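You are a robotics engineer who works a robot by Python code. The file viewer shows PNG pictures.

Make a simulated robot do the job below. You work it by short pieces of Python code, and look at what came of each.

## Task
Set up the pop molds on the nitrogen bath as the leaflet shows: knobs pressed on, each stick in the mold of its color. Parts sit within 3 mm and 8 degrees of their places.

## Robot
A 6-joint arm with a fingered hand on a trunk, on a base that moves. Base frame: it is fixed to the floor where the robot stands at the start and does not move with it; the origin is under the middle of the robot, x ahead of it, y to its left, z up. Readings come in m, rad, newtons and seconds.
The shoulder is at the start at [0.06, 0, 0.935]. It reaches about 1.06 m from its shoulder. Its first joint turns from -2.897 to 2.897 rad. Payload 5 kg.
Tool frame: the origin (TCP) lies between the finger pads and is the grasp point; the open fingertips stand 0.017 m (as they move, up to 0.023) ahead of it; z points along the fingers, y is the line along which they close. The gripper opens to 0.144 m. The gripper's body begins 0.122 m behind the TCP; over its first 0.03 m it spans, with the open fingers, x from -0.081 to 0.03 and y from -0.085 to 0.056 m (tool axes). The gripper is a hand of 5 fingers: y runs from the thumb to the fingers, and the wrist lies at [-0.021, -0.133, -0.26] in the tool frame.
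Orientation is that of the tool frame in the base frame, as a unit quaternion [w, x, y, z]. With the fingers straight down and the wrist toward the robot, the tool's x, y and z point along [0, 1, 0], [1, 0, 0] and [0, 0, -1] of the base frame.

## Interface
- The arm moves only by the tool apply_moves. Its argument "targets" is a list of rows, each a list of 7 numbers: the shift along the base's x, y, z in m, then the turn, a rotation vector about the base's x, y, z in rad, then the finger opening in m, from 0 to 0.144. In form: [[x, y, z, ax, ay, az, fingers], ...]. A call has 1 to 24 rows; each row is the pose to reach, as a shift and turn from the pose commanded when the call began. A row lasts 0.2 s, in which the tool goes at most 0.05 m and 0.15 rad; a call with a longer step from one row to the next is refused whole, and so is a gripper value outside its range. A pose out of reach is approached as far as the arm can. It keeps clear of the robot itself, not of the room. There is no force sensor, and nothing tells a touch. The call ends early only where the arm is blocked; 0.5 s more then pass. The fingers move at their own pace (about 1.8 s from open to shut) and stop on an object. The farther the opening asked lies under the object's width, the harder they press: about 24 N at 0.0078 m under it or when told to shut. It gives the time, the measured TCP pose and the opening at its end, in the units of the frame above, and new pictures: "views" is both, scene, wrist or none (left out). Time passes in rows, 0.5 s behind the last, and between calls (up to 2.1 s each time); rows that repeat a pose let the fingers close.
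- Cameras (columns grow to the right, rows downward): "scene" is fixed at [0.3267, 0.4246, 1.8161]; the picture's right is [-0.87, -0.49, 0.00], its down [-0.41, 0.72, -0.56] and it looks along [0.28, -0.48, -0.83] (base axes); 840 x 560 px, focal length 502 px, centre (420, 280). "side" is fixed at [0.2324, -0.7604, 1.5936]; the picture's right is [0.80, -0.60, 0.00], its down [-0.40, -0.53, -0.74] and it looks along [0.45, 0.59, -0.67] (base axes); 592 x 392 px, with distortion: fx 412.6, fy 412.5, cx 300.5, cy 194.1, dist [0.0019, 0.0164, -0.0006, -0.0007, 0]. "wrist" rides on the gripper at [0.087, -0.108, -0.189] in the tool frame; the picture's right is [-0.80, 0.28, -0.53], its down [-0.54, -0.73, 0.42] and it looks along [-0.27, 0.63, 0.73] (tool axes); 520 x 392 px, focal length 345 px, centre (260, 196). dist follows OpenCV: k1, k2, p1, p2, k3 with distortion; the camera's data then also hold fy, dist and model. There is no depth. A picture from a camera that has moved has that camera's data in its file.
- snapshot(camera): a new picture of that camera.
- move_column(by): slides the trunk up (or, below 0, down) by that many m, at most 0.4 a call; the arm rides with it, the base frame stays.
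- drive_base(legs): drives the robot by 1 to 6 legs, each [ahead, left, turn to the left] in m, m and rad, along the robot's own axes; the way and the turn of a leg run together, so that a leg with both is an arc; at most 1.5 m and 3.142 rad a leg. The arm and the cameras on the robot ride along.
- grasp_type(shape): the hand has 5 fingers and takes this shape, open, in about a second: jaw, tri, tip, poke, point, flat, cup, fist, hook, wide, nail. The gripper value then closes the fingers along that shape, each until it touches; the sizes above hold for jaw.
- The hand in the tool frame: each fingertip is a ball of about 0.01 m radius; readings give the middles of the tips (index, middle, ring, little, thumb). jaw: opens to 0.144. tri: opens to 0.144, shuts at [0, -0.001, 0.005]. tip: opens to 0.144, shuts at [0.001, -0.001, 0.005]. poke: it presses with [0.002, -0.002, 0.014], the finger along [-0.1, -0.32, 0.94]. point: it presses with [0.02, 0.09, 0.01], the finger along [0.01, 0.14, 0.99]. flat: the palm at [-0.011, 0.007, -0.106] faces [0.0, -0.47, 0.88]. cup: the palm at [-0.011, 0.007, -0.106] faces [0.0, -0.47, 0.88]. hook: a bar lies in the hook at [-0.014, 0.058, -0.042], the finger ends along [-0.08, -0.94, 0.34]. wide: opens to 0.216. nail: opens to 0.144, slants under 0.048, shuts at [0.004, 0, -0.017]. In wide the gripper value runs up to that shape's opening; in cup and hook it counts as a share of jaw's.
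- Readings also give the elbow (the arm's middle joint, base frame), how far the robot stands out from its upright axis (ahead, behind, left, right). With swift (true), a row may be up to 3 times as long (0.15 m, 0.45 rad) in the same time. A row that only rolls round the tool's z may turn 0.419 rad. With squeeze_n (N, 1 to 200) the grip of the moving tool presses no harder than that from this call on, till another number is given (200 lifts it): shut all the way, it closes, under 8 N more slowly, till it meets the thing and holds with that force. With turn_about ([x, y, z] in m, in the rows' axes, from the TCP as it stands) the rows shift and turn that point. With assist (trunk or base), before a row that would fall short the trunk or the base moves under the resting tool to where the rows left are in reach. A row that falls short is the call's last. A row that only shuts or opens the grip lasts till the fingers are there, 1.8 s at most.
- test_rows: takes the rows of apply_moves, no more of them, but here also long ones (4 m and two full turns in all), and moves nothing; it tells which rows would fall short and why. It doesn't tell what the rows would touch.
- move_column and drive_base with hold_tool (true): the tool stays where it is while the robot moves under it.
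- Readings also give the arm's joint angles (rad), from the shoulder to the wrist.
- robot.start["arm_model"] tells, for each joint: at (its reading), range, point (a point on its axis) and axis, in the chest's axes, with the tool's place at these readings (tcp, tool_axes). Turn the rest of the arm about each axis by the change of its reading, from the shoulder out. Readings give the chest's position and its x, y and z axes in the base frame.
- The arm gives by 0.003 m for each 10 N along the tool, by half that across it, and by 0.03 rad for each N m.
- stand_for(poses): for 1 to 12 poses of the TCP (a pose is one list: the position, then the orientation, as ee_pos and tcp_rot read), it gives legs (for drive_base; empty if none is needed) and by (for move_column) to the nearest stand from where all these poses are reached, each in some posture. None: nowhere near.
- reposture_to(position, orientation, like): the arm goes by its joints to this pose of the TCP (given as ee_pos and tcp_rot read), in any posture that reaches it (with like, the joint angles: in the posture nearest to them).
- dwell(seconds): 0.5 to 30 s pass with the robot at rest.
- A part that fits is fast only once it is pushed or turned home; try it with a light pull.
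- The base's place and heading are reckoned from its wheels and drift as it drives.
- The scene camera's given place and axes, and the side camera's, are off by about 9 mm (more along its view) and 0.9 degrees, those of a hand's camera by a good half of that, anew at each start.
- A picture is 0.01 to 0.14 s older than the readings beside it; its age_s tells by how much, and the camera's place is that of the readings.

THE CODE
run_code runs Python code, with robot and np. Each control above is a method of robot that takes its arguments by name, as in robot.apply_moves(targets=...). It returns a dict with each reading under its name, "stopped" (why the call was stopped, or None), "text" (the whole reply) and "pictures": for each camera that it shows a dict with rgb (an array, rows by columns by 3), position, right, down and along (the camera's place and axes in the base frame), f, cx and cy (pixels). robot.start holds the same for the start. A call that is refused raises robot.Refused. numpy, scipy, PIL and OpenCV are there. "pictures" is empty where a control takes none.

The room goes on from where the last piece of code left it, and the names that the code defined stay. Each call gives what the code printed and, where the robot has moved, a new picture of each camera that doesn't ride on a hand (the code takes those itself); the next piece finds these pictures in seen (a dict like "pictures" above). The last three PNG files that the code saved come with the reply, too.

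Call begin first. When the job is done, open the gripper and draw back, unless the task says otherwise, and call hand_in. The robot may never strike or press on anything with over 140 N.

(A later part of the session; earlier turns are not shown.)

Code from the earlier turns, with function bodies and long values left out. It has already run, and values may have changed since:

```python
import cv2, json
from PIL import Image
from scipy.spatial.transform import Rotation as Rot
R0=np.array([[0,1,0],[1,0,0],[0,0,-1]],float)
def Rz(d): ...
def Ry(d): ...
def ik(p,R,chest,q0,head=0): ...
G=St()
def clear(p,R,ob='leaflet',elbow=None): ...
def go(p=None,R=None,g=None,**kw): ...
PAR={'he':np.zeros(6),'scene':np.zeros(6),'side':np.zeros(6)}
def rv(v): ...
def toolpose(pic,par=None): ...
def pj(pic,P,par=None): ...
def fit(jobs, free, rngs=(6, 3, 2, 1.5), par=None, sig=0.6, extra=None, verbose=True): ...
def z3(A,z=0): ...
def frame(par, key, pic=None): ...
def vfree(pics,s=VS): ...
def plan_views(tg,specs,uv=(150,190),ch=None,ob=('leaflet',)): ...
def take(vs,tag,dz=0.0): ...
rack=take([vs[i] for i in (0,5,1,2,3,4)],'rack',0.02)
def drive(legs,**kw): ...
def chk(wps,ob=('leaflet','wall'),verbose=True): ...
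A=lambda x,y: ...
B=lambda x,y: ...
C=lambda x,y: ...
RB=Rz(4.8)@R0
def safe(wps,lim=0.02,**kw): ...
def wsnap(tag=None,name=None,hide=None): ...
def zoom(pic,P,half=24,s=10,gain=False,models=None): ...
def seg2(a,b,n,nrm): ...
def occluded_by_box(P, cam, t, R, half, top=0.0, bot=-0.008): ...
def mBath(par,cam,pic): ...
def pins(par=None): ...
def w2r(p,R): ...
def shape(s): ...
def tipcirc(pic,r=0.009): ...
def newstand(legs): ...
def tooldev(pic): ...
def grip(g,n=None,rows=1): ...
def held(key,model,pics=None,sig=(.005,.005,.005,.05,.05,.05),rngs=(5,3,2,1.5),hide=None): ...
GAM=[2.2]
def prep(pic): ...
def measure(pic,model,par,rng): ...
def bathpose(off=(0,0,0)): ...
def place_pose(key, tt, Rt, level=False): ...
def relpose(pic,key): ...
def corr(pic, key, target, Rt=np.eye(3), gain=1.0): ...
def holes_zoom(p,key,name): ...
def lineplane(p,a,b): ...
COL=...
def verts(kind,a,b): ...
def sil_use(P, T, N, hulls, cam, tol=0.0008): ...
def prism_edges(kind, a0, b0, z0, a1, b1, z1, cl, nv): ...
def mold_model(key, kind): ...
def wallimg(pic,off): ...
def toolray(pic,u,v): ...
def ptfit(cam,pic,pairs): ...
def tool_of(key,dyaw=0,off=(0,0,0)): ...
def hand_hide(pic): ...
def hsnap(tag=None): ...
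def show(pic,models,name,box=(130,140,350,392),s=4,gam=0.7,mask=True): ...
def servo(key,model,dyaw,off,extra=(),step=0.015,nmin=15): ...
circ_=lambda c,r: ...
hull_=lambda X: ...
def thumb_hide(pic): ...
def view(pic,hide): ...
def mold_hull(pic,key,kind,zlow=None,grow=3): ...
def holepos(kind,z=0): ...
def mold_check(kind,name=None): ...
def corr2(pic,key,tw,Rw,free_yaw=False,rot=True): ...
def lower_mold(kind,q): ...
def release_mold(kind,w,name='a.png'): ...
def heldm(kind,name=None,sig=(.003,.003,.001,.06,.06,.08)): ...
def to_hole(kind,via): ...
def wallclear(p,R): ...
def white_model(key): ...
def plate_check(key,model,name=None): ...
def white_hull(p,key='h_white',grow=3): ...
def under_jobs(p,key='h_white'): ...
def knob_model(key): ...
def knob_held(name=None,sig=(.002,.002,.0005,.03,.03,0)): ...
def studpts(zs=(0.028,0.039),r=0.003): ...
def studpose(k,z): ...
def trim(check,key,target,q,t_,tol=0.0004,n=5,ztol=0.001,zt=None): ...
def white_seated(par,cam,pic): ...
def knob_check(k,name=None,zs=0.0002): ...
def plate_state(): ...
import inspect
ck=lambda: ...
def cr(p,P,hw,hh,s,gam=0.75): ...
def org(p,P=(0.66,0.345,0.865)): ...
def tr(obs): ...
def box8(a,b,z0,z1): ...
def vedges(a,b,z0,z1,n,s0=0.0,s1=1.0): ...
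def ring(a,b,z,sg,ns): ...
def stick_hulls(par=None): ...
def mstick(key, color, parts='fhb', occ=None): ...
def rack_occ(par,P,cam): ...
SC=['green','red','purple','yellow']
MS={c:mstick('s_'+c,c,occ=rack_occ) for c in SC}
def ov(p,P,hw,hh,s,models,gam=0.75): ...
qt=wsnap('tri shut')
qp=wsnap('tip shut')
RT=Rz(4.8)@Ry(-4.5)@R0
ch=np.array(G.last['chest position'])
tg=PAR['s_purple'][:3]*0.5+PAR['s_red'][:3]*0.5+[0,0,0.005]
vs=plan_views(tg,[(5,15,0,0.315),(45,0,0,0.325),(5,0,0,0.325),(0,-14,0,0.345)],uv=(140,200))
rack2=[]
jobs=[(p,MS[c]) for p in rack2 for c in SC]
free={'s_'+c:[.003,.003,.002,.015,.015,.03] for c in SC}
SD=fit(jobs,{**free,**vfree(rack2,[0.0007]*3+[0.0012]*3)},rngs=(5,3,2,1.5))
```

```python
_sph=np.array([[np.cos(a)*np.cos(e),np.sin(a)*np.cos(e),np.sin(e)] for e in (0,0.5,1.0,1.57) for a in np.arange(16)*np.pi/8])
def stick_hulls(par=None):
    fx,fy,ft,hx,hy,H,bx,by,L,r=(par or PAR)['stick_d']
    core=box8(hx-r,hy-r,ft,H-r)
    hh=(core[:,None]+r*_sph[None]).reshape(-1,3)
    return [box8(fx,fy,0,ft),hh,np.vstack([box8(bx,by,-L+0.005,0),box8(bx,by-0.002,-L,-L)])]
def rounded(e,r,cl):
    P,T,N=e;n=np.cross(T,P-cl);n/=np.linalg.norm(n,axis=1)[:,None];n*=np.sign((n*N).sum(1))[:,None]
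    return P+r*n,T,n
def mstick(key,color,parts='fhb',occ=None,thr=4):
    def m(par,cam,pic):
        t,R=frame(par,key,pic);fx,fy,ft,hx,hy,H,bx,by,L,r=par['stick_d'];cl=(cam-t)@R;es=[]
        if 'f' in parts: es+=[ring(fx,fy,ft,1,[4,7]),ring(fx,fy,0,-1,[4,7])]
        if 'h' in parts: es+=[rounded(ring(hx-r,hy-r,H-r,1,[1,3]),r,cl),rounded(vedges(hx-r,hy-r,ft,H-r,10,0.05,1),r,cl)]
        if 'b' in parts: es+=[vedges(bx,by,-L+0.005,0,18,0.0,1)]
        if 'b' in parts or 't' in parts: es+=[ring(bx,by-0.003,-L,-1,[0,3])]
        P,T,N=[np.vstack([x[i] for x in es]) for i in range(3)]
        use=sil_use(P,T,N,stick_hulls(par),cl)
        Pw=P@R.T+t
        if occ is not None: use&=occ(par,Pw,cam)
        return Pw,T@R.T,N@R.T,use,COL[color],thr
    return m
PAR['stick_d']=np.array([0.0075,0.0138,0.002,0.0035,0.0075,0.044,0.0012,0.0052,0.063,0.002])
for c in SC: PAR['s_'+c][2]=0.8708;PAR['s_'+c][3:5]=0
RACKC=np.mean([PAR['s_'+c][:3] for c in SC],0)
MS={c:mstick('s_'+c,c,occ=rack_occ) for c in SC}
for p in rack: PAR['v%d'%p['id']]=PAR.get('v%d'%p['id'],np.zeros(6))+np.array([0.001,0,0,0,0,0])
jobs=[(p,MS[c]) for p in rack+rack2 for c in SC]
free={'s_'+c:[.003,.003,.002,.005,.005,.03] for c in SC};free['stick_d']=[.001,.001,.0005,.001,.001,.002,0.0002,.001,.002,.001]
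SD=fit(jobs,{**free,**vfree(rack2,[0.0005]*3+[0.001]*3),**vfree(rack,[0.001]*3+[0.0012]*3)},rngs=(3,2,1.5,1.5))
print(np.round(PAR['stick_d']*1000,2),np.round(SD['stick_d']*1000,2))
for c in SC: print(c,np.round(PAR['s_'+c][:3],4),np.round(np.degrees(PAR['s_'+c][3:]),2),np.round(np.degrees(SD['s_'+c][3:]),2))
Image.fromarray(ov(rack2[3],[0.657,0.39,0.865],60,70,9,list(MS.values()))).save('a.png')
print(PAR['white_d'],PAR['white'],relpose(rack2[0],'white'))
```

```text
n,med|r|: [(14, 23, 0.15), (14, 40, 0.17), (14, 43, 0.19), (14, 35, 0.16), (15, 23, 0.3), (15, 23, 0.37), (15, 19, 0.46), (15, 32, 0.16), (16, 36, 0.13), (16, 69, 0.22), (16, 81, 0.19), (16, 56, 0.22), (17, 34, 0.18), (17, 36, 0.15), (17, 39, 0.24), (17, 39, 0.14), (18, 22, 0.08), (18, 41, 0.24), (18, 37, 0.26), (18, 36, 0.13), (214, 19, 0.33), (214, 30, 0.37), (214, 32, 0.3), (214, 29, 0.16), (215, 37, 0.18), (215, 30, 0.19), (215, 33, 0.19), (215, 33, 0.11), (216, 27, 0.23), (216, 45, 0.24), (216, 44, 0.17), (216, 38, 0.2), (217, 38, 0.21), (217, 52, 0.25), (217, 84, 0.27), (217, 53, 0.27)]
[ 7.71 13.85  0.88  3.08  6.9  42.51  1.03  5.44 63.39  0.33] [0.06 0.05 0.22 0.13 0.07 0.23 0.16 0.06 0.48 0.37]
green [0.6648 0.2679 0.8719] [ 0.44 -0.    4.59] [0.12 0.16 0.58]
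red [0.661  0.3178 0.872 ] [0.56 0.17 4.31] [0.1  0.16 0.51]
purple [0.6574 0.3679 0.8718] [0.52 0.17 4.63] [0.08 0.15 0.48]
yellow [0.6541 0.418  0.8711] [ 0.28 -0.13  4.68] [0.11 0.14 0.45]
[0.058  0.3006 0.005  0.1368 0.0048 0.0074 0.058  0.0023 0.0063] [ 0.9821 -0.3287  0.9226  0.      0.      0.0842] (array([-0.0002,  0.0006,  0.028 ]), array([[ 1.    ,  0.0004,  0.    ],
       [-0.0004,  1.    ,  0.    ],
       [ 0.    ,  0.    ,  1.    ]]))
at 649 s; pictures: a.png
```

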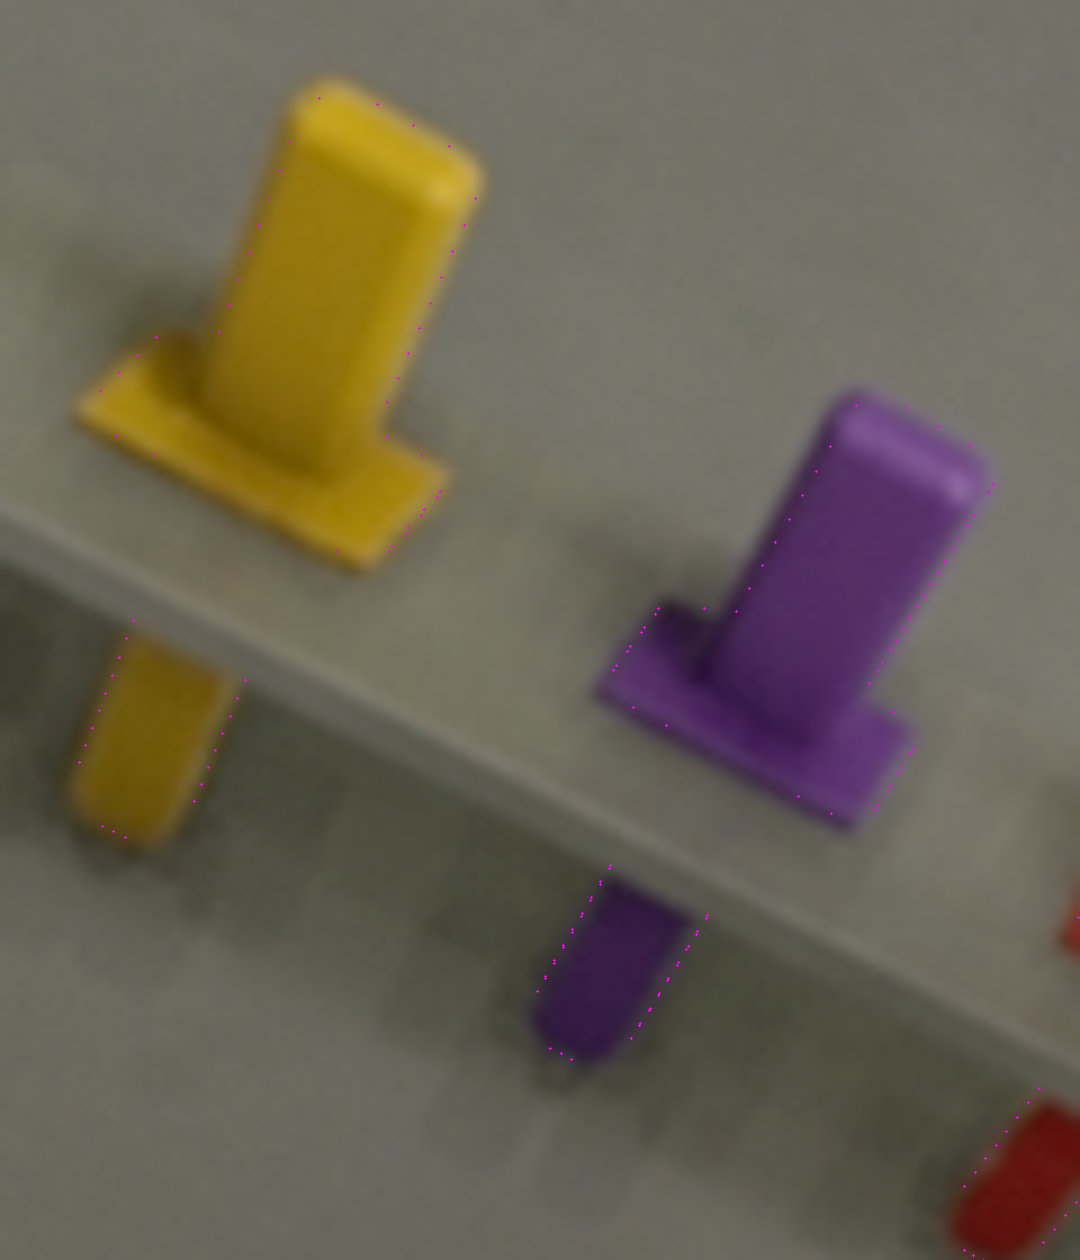

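```python
PINCH=np.array([-0.0007,0.0008,-0.005]);RREL=Ry(-5)@Rz(-3.2);HP=0.030
def sgrasp_pose(c,dz):
    t=PAR['s_'+c][:3];Rh=Rz(np.degrees(PAR['s_'+c][5]))@RREL
    return t+[0,0,HP+dz]-Rh@PINCH,Rh@R0
def sservo(c,dz,step=0.015,nmin=25):
    pw,Rw=sgrasp_pose(c,dz);p,R=w2r(pw,Rw);go(p+G.bias,R,step=step,settle=0.8,quiet=True)
    q=hsnap('pre');ms=[MS[k] for k in SC if k in INRACK]
    fit([(q,m) for m in ms],vfree([q],[0.001,0.001,0.0005]+[0.0012]*3),rngs=(4,2,1.5))
    n=len(measure(q,MS[c],PAR,1.5)[0])
    tt,RR=toolpose(q);print(' err mm',np.round((tt-pw)*1000,2),'deg',np.round(np.degrees(Rot.from_matrix(RR@Rw.T).as_rotvec()),2),'n',n)
    show(q,ms,'a.png',(100,170,330,350),5,0.7)
    if n<nmin: raise RuntimeError('stick not where expected')
    return q,tt-pw
INRACK=set(SC)
c='purple'
pw,Rw=sgrasp_pose(c,0.07);go(*w2r(pw,Rw),step=0.03,quiet=True)
G.bias=np.array([0,0.0006,0.0008])
for dz in (0.06,0.032):
    q,e=sservo(c,dz,nmin=10);G.bias=G.bias-0.7*e
print(G.bias)
```

```text
n,med|r|: [(218, 0, None), (218, 0, None), (218, 18, 0.3), (218, 30, 0.2)]
 err mm [-2.97 -0.67  0.04] deg [-0.1   0.04  0.02] n 18
n,med|r|: [(219, 0, None), (219, 3, 0.62), (219, 14, 0.3), (219, 34, 0.13)]
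 err mm [0.13 0.58 0.65] deg [-0.09  0.03  0.  ] n 14
[0.002  0.0007 0.0003]
at 653 s; pictures: scene, side, a.png
```

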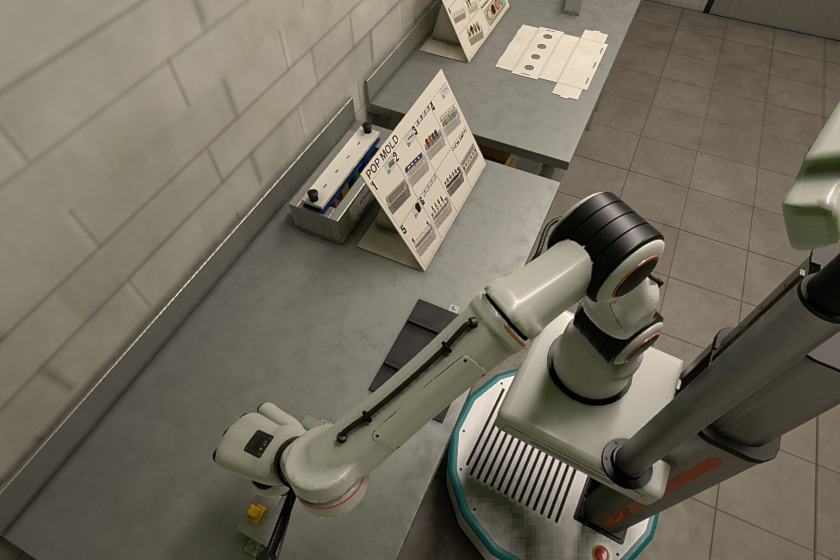

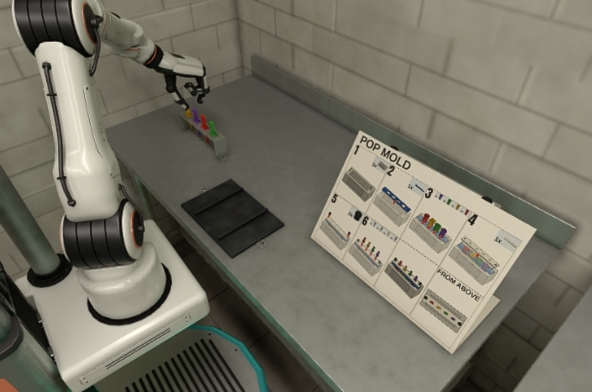

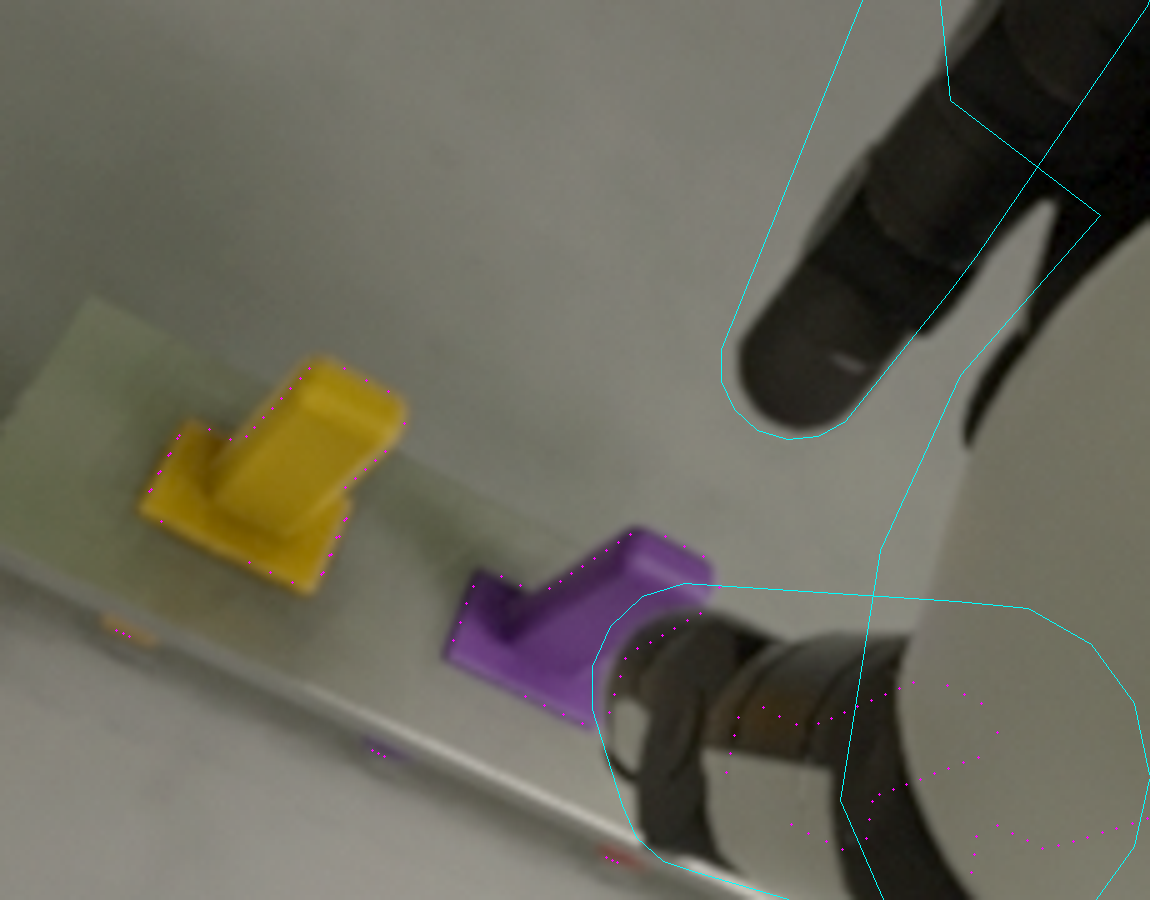

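```python
q,e=sservo(c,0.0,step=0.008,nmin=8)
for i in range(2):
    if np.abs(e[:2]).max()<0.0006: break
    G.bias=G.bias-0.7*e;q,e=sservo(c,0.0,step=0.008,nmin=8)
print(G.bias)
```

```text
n,med|r|: [(220, 0, None), (220, 0, None), (220, 17, 0.26), (220, 32, 0.19)]
 err mm [-0.19 -0.12 -1.27] deg [-0.07  0.02  0.03] n 17
[0.002  0.0007 0.0003]
at 655 s; pictures: scene, side, a.png
```

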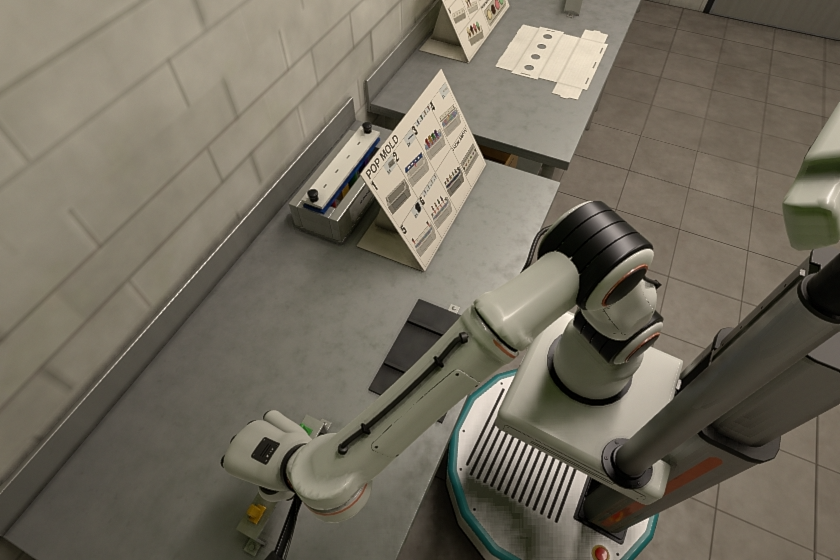

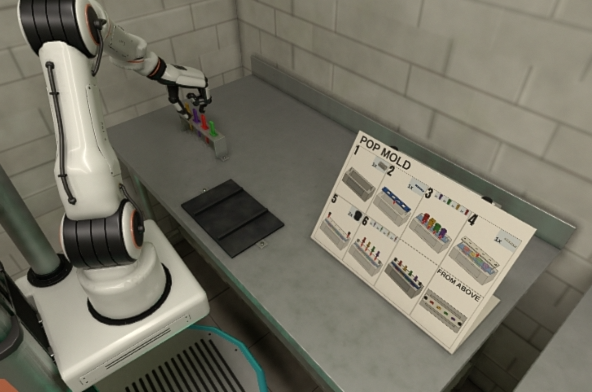

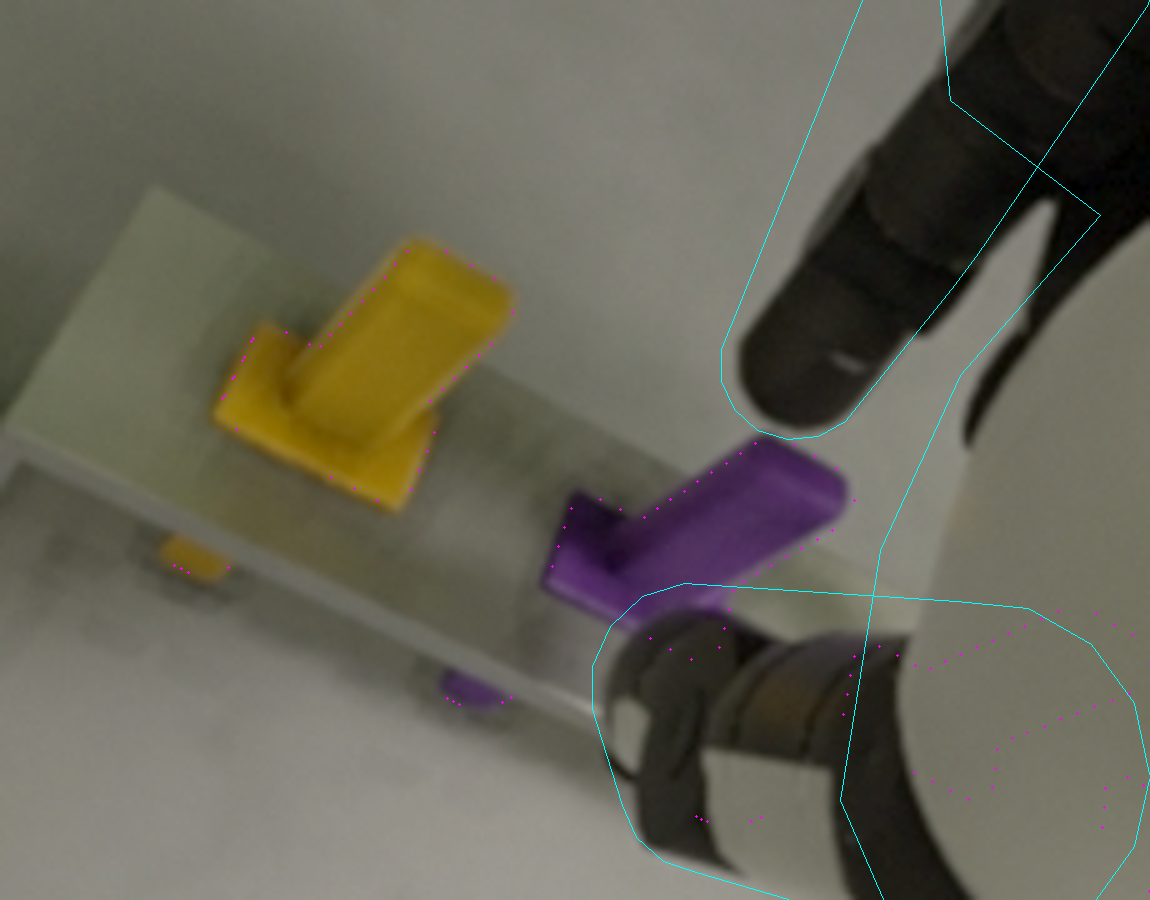

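```python
def stick_hide(q):
    t,R=toolpose(q);uv=pj(q,np.array(q['fingertips'])@R.T+t)
    th=hull_([circ_(uv[4]+[0,1],17),circ_((uv[4][0]+1,uv[4][1]+18),15),circ_((290,uv[4][1]+14),27)])
    return [thumb_hide(q)[0],th]
def set_inhand(q,key,src):
    t,R=frame(PAR,src);tt,RR=toolpose(q);Rh=RR@R0.T;p=(t-tt)@Rh;Ro=Rh.T@R
    z=Ro[:,2];ax=np.cross([0,0,1],z);ax=ax/np.linalg.norm(ax)*np.arcsin(np.linalg.norm(ax));Rr=rv(ax).T@Ro
    PAR[key]=np.array([*p,ax[0],ax[1],np.arctan2(Rr[1,0],Rr[0,0])])
def pr_h(SD=None):
    h=PAR['h_stick'];t,R=h[:3],rv([h[3],h[4],0])@rv([0,0,h[5]]);tip=t+R@np.array([0,0,-PAR['stick_d'][8]])
    print('h_stick',np.round(h[:3]*1000,2),np.round(np.degrees(h[3:]),2),'tip',np.round(tip*1000,2),'' if SD is None else ('sd',np.round(SD['h_stick'][:3]*1000,2).tolist(),np.round(np.degrees(SD['h_stick'][3:]),2).tolist()))
set_inhand(q,'h_stick','s_'+c);pr_h()
grip(0.016,7,1);grip(0,7,5)
q=hsnap('closed');qm=view(q,stick_hide(q))
show(qm,[mstick('h_stick',c,occ=rack_occ)],'a.png',(170,220,310,330),8,0.6);
```

```text
h_stick [ -3.     0.82 -33.64] [0.31 5.13 3.15] tip [ -8.67   1.16 -96.78] 
w 0.0137 tips [[0.0015, 0.0167, 0.0057], [-0.0117, -0.0039, -0.0665], [-0.0348, -0.0097, -0.0793], [-0.0519, -0.0129, -0.0883], [-0.0004, -0.0182, 0.0042]] [-0.0014  0.     -0.0007]
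w 0.004 tips [[0.0024, 0.0119, 0.0062], [-0.0122, -0.0049, -0.0817], [-0.0362, -0.0077, -0.0921], [-0.0515, -0.0091, -0.1003], [-0.0002, -0.0129, 0.0037]] [-0.0013 -0.0003 -0.0003]
at 659 s; pictures: scene, side, a.png
```

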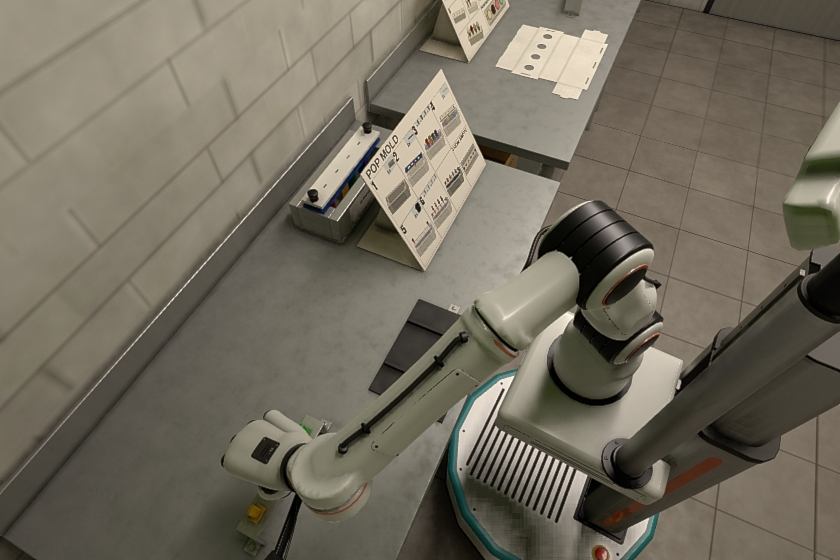

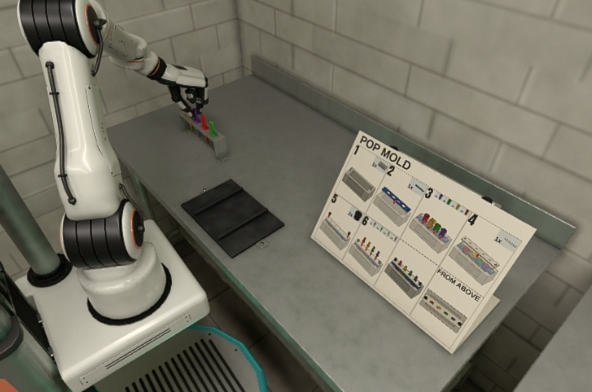

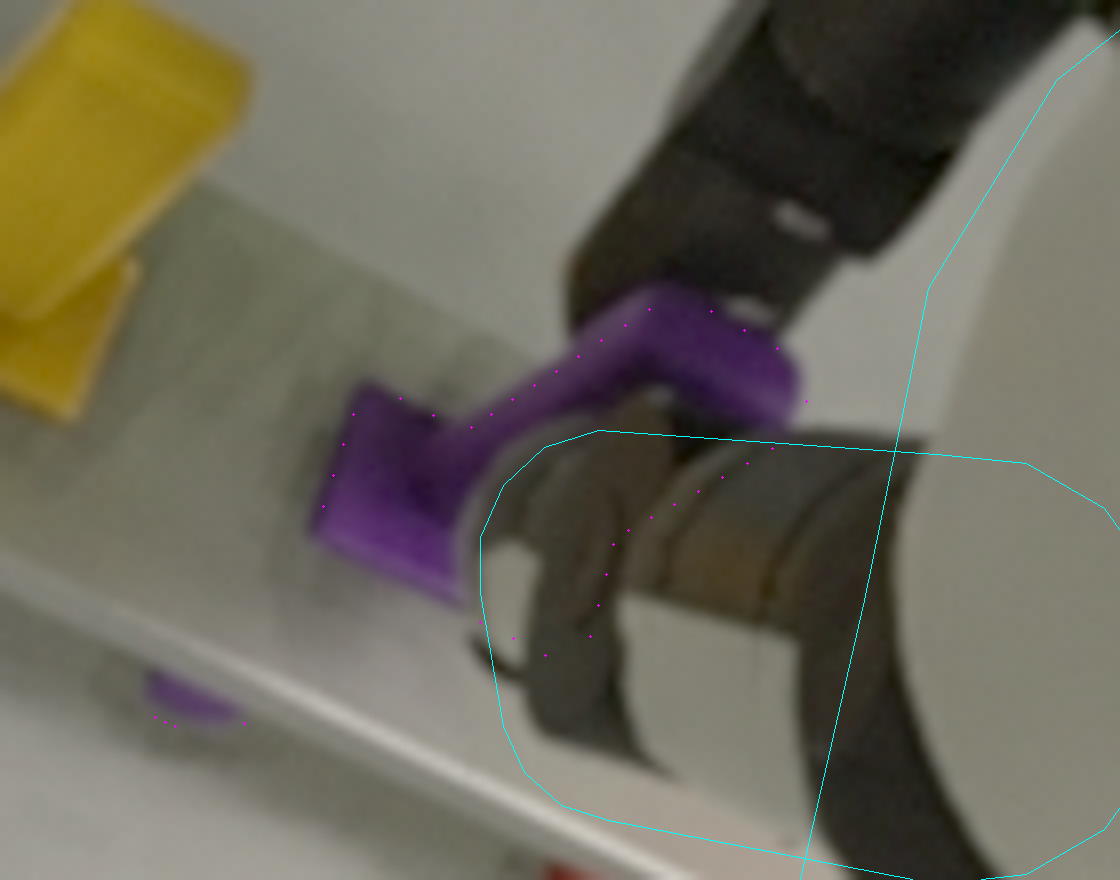

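```python
def stick_held(c,name=None,sig=(.0015,.0015,.0004,.03,.03,.05),parts='fhb',occ=None,rngs=(4,2,1.5),q=None,verbose=True):
    q=q or hsnap('held');qm=view(q,stick_hide(q));m=mstick('h_stick',c,parts,occ)
    SD=fit([(qm,m)],{'h_stick':list(sig)},rngs=rngs,verbose=verbose);pr_h(SD)
    if name: show(qm,[m],name,(170,220,310,330),8,0.6)
    return q,qm
go(G.p+[0,0,0.02],step=0.004,settle=0.6,quiet=True)
q,qm=stick_held(c,'a.png',occ=rack_occ);print(G.last['gripper_width'],G.last['fingertips'])
assert PAR['h_stick'][2]>-0.038
go(G.p+[0,0,0.07],step=0.006,settle=0.6,quiet=True)
INRACK.discard(c)
q,qm=stick_held(c,'b.png');print(G.last['gripper_width'],G.last['fingertips'])
```

```text
n,med|r|: [(222, 18, 0.26)]
h_stick [ -2.57   2.   -33.62] [0.25 5.57 1.9 ] tip [ -8.72   2.27 -96.71] ('sd', [0.44, 0.35, 0.4], [0.99, 1.4, 2.43])
0.004 [[0.0024, 0.0119, 0.0062], [-0.0123, -0.0043, -0.083], [-0.037, -0.0071, -0.0925], [-0.0522, -0.0086, -0.1001], [-0.0002, -0.0129, 0.0037]]
n,med|r|: [(223, 38, 0.21)]
h_stick [ -2.88   1.94 -33.61] [-0.93  4.41  0.2 ] tip [ -7.76   0.92 -96.81] ('sd', [0.29, 0.2, 0.39], [0.28, 0.3, 1.65])
0.004 [[0.0024, 0.0119, 0.0062], [-0.0123, -0.0043, -0.083], [-0.037, -0.0071, -0.0925], [-0.0522, -0.0086, -0.1001], [-0.0002, -0.0129, 0.0037]]
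at 664 s; pictures: scene, side, a.png, b.png
```

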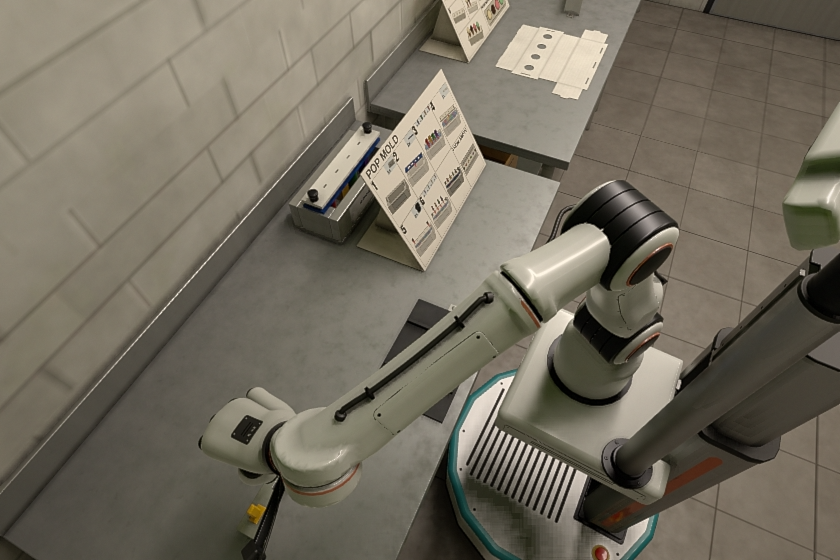

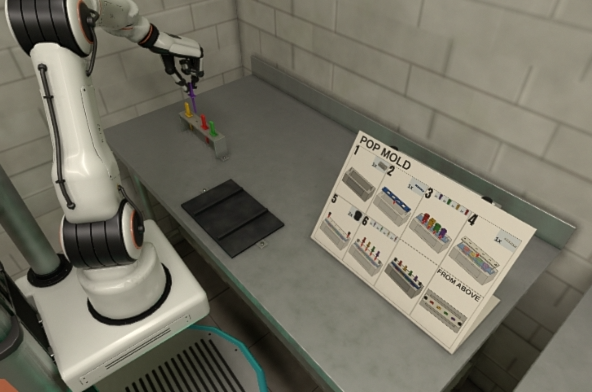

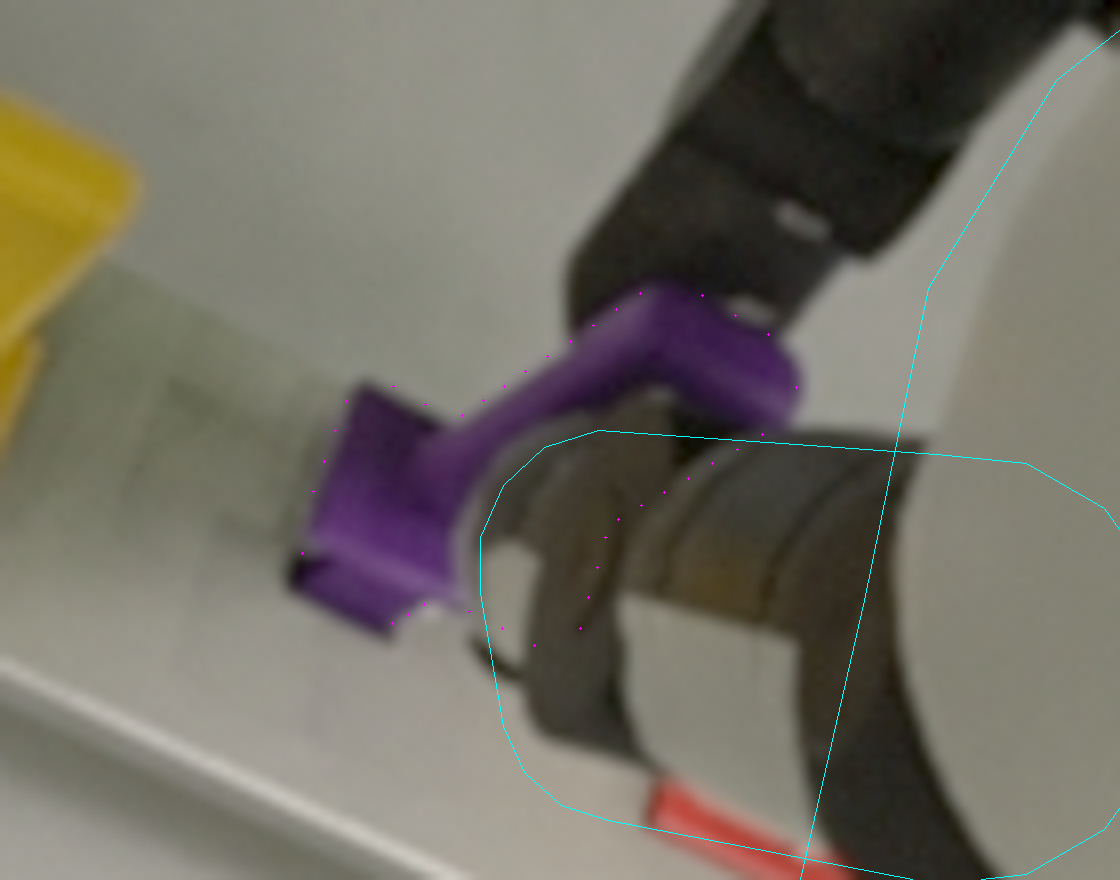

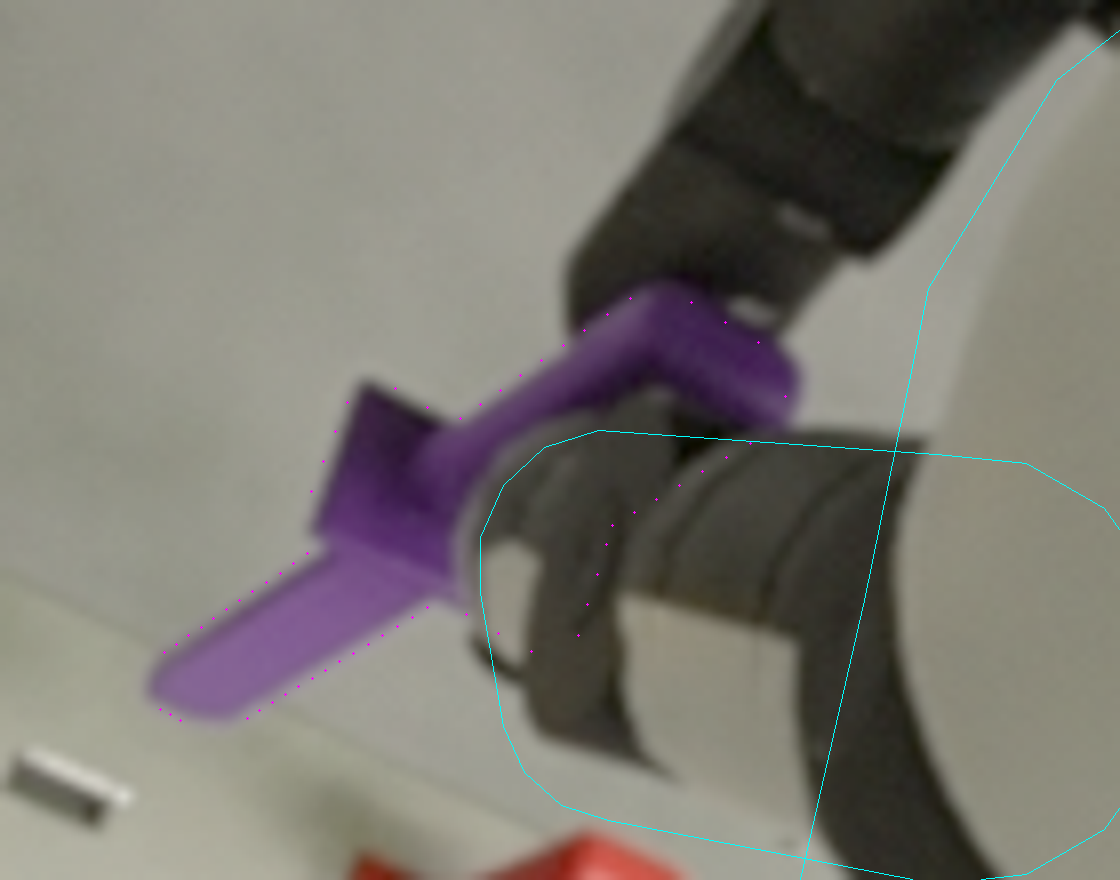

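```python
def with_col(m,col,thr=4):
    def m2(par,cam,pic):
        E=list(m(par,cam,pic));E[4]=np.array(col,float);E[5]=thr;return tuple(E)
    return m2
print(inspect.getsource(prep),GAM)
def edge_dots(q,m,box=(185,255,240,320),s=16,rng=2.0,col=(0,255,255)):
    im=show(q,[m],None,box,s,0.8,False)
    i,uv,n=measure(q,m,PAR,rng)
    for u,v in uv: cv2.circle(im,(int((u-box[0])*s),int((v-box[1])*s)),2,col,-1)
    return im
m=mstick('h_stick',c)
Image.fromarray(np.hstack([edge_dots(qm,m,s=13),edge_dots(qm,with_col(m,[-.33,-.33,-.33]),s=13)])).save('a.png')
```

```text
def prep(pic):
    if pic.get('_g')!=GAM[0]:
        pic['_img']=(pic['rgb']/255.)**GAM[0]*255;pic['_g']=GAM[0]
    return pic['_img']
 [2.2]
at 664 s; pictures: a.png
```

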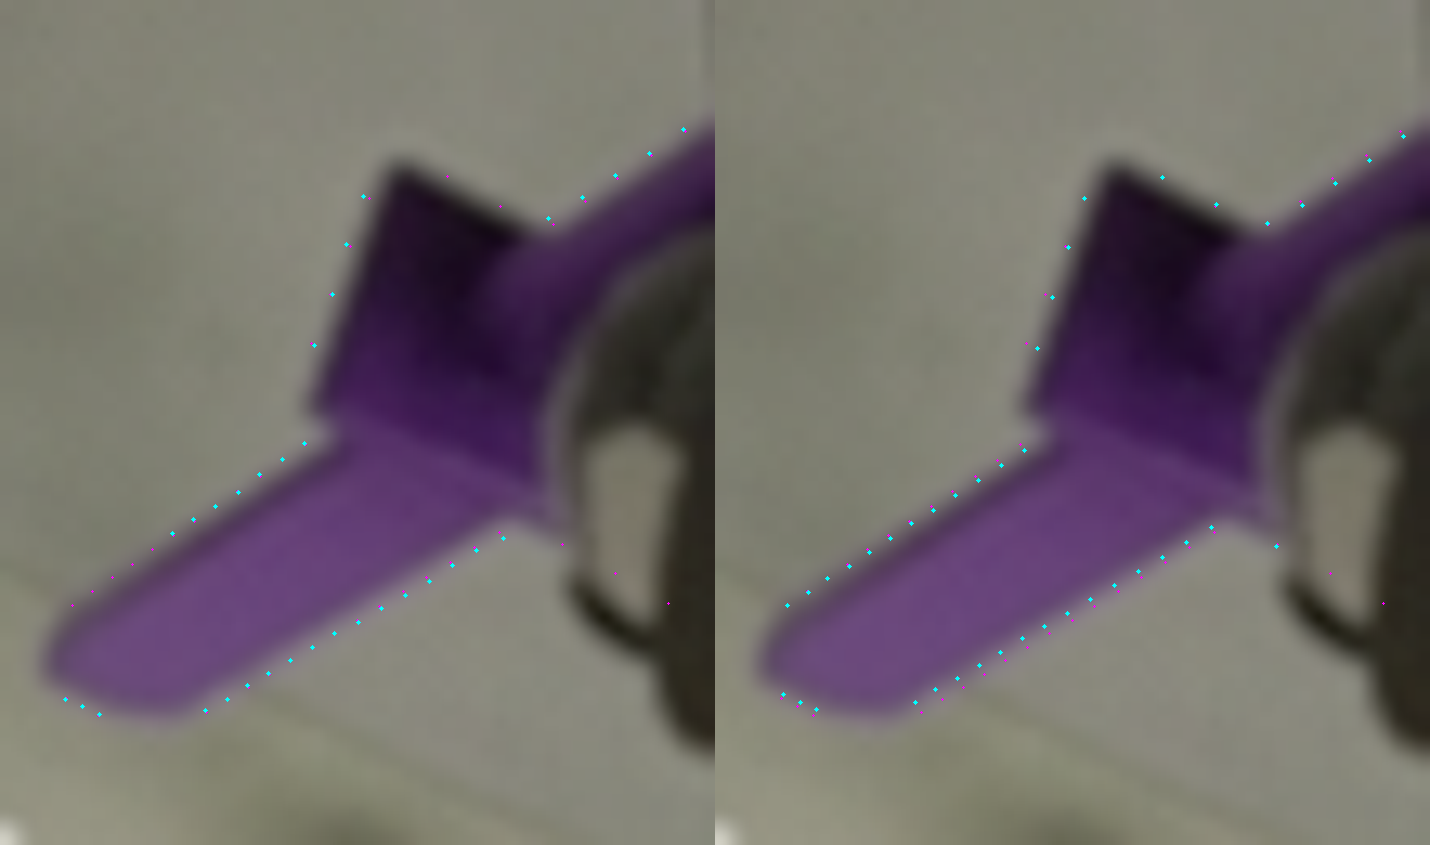

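```python
LUM={'purple':[-.3,-.5,-.2],'red':[-.1,-.55,-.35],'green':[-.45,-.25,-.3],'yellow':[0,-.2,-.8]}
PAR['stick_d_chroma']=PAR['stick_d'].copy()
mh=lambda c,parts='fhb',occ=None:with_col(mstick('h_stick',c,parts,occ),LUM[c],5)
SD=fit([(qm,mh(c))],{'h_stick':[.001,.001,.0003,.02,.02,.04],'stick_d':[.0004,.0003,0,.0003,.0003,0,0,.0006,0,0]},rngs=(2,1.5,1.5));pr_h(SD);print(np.round(PAR['stick_d']*1000,2))
SLOT={'red':0.087,'yellow':0.029,'green':-0.029,'purple':-0.087}
def slotpose(c,z=0.0):
    t,R=frame(PAR,'white');return t+R@np.array([0,SLOT[c],z]),R
def grow(uv,px): return hull_([uv+px*np.array(d) for d in((1,0),(-1,0),(0,1),(0,-1),(.7,.7),(-.7,.7),(.7,-.7),(-.7,-.7))])
PLACED=[]
def others_hide(q,px=3):
    H=[]
    for k in (1,2):
        t,R=studpose(k,0.028);H.append(grow(pj(q,np.vstack([z3(verts('red',.013,.013),z) for z in (0,0.022)])@R.T+t),px))
    for cc in PLACED:
        t,R=slotpose(cc)
        for h in stick_hulls()[:2]: H.append(grow(pj(q,h@R.T+t),px+1))
    return H
def plate_occ(par,P,cam):
    t,R=frame(par,'white');return ((P-t)@R)[:,2]>0.002
def stick_check(c,name='a.png',sig=(.001,.001,.0002,.02,.02,.02),rngs=(3,2,1.5),box=(130,200,310,350),s=6):
    q=hsnap('stick');q['occ']=['blue','white']
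    qm=view(q,stick_hide(q));m=mh(c,occ=plate_occ)
    t,R=frame(PAR,'h_stick',q)
    qp=view(q,q['hide']+others_hide(q)+[grow(pj(q,h@R.T+t),4) for h in stick_hulls()])
    fit([(qp,white_seated),(qp,mBath)],vfree([q],[0.001,0.001,0.0007]+[0.0015]*3),rngs=(4,2,1.5),verbose=False)
    n1=len(measure(qp,white_seated,PAR,1.5)[0]);n2=len(measure(qp,mBath,PAR,1.5)[0])
    SD=fit([(qm,m)],{'h_stick':list(sig)},rngs=rngs,verbose=False);n3=len(measure(qm,m,PAR,1.5)[0]);pr_h()
    t,R=frame(PAR,'h_stick',q);ts,Rs=slotpose(c);o=(t-ts)@Rs;Rr=Rs.T@R;tip=o+Rr@np.array([0,0,-PAR['stick_d'][8]])
    cross=o-Rr[:,2]*o[2]/Rr[2,2] if tip[2]<0 else tip
    give=toolpose(q)[0][2]-q['cp'][2]
    print(' tip',np.round(tip*1000,2),'at plate',np.round(cross[:2]*1000,2),'flange',np.round(o*1000,2),'deg',np.round(np.degrees(Rot.from_matrix(Rr).as_rotvec()),2),'give %.2f'%(give*1000),'n',n1,n2,n3)
    if name: show(qp,[m,white_seated,mBath],name,box,s,0.8,False)
    return q,tip,o,Rr,give
L_=PAR['stick_d'][8]
pw,Rw=place_pose('h_stick',*slotpose(c,L_+0.02));p,R=w2r(pw,Rw);print(p,np.degrees(Rot.from_matrix(R@R0.T).as_rotvec()))
pl,_=w2r(*place_pose('h_stick',*slotpose(c,L_+0.045)));print(pl)
safe([(G.p+[0,0,0.05],G.R),((0.80,0.12,1.06),R),((0.93,-0.04,1.065),R),((0.972,-0.14,1.066),R),(pl+[-0.008,0.1,0],R),(pl,R),(p,R)],step=0.025,settle=1.0)
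r_=stick_check(c)
```

```text
n,med|r|: [(223, 43, 0.04)]
h_stick [ -2.83   1.71 -33.6 ] [-0.51  4.18  1.03] tip [ -7.45   1.14 -96.82] ('sd', [0.28, 0.22, 0.3], [0.32, 0.34, 1.81])
[ 7.77 13.83  0.88  3.12  7.   42.51  1.03  5.05 63.39  0.33]
[ 0.9859 -0.4195  1.0401] [ 0.6438 -4.1785  3.7374]
[ 0.9859 -0.4195  1.0651]
min clearances [0.042 0.127 0.092 0.054 0.232 0.17 ]
t 674.9 pos [ 0.9854 -0.4203  1.0384] dp(mm) [-0.5 -0.8 -1.7] dR(deg) [-0.    0.12  0.16] w 0.0042 q [0.504, 0.696, 0.0, 0.955, 0.185, 1.065, -1.031]  
h_stick [ -2.84   1.92 -33.59] [-0.14  4.6   0.78] tip [ -7.92   1.77 -96.78] 
 tip [-1.47 -1.06 18.61] at plate [-1.47 -1.06] flange [-0.99 -1.46 82.  ] deg [ 0.36  0.43 -0.07] give -1.81 n 33 68 42
at 675 s; pictures: scene, side, a.png
```

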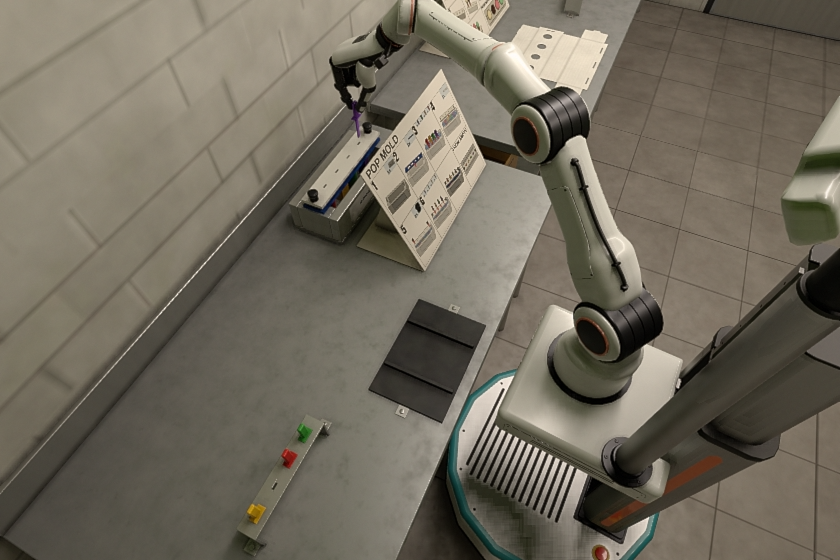

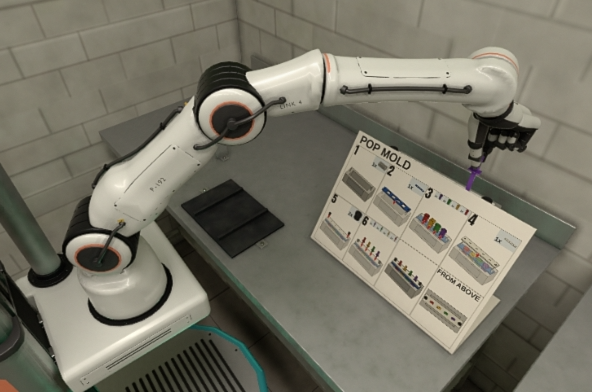

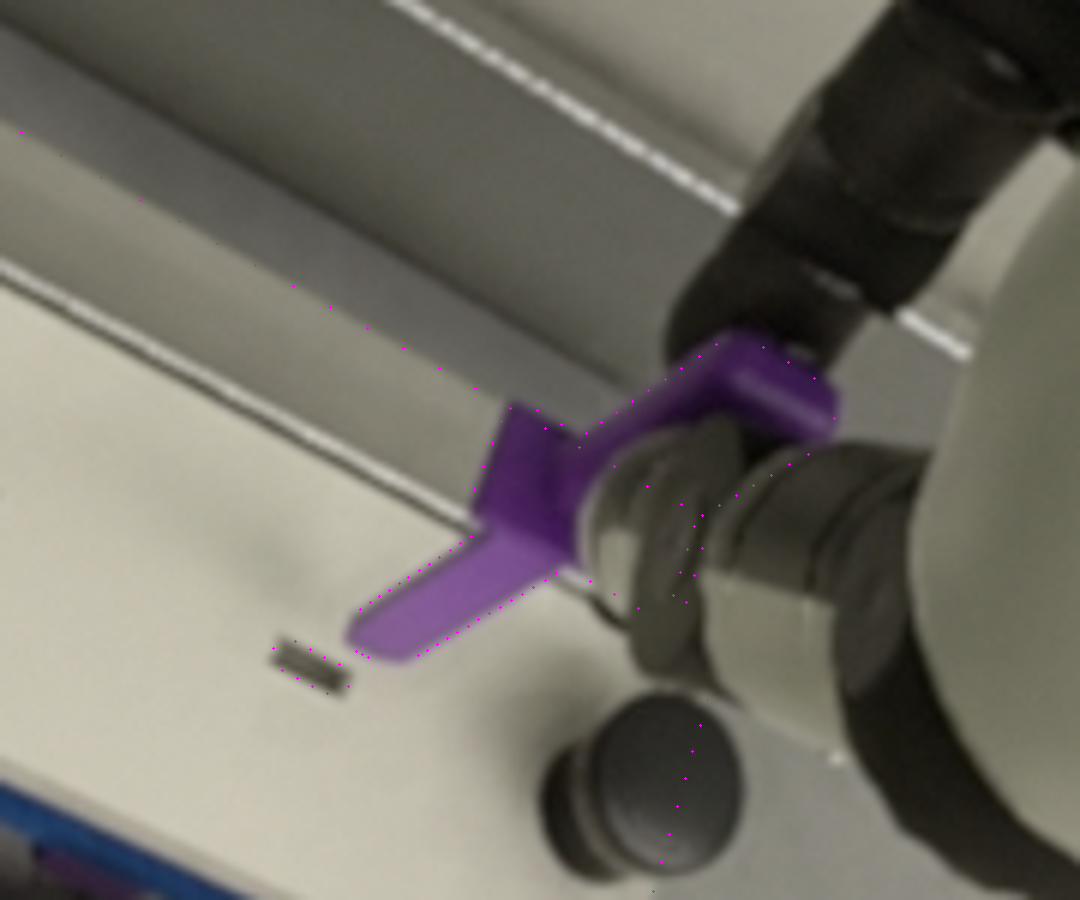

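```python
def strim(c,r_,zt,n=4,tol=(0.0003,0.0005),gain=0.85,ztol=0.0012):
    for i in range(n):
        q,tip,o,Rr,give=r_
        if abs(tip[0])<tol[0] and abs(tip[1])<tol[1] and abs(tip[2]-zt)<ztol: break
        Rs=slotpose(c)[1];d=np.array([-gain*tip[0],-gain*tip[1],zt-tip[2]])
        go(G.p+Rs@d,step=0.003,settle=0.8,quiet=True);r_=stick_check(c)
    return r_
r_=strim(c,r_,0.009,n=2)
r_=strim(c,r_,0.003,n=4)
show(view(r_[0],[]),[mh(c),white_seated],'b.png',(165,270,235,330),14,0.8,False);
```

```text
h_stick [ -3.34   2.3  -33.61] [-0.    3.33  1.08] tip [ -7.02   2.29 -96.89] 
 tip [1.24 1.66 9.05] at plate [1.24 1.66] flange [ 0.23  1.16 72.44] deg [ 0.46 -0.92  0.22] give -1.71 n 29 66 44
h_stick [ -1.91   2.76 -33.58] [1.21 2.57 0.99] tip [ -4.74   4.09 -96.9 ] 
 tip [2.78 1.86 9.69] at plate [2.78 1.86] flange [ 0.93  0.03 73.02] deg [ 1.65 -1.67  0.18] give -1.19 n 29 65 41
h_stick [ -1.8    2.7  -33.58] [1.16 2.49 0.96] tip [ -4.55   3.98 -96.9 ] 
 tip [-0.18  0.62  3.55] at plate [-0.18  0.62] flange [-2.02 -1.15 66.89] deg [ 1.61 -1.66  0.12] give -0.65 n 24 72 42
h_stick [ -2.02   2.89 -33.59] [2.16 3.87 0.98] tip [ -6.29   5.28 -96.79] 
 tip [-2.16  1.61  2.15] at plate [-2.16  1.61] flange [-2.58 -1.33 65.47] deg [ 2.66 -0.39  0.2 ] give -1.51 n 24 73 43
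h_stick [ -1.95   2.81 -33.59] [1.99 3.54 0.93] tip [ -5.86   5.02 -96.82] 
 tip [ 0.71 -0.25  3.39] at plate [ 0.71 -0.25] flange [-0.05 -2.99 66.71] deg [ 2.48 -0.69  0.13] give -1.12 n 25 68 40
h_stick [ -1.94   2.8  -33.59] [1.67 3.11 0.88] tip [ -5.38   4.65 -96.86] 
 tip [ 1.13 -0.58  3.24] at plate [ 1.13 -0.58] flange [-0.09 -2.97 66.58] deg [ 2.15 -1.1   0.08] give -0.86 n 27 66 41
at 683 s; pictures: scene, side, a.png, b.png
```

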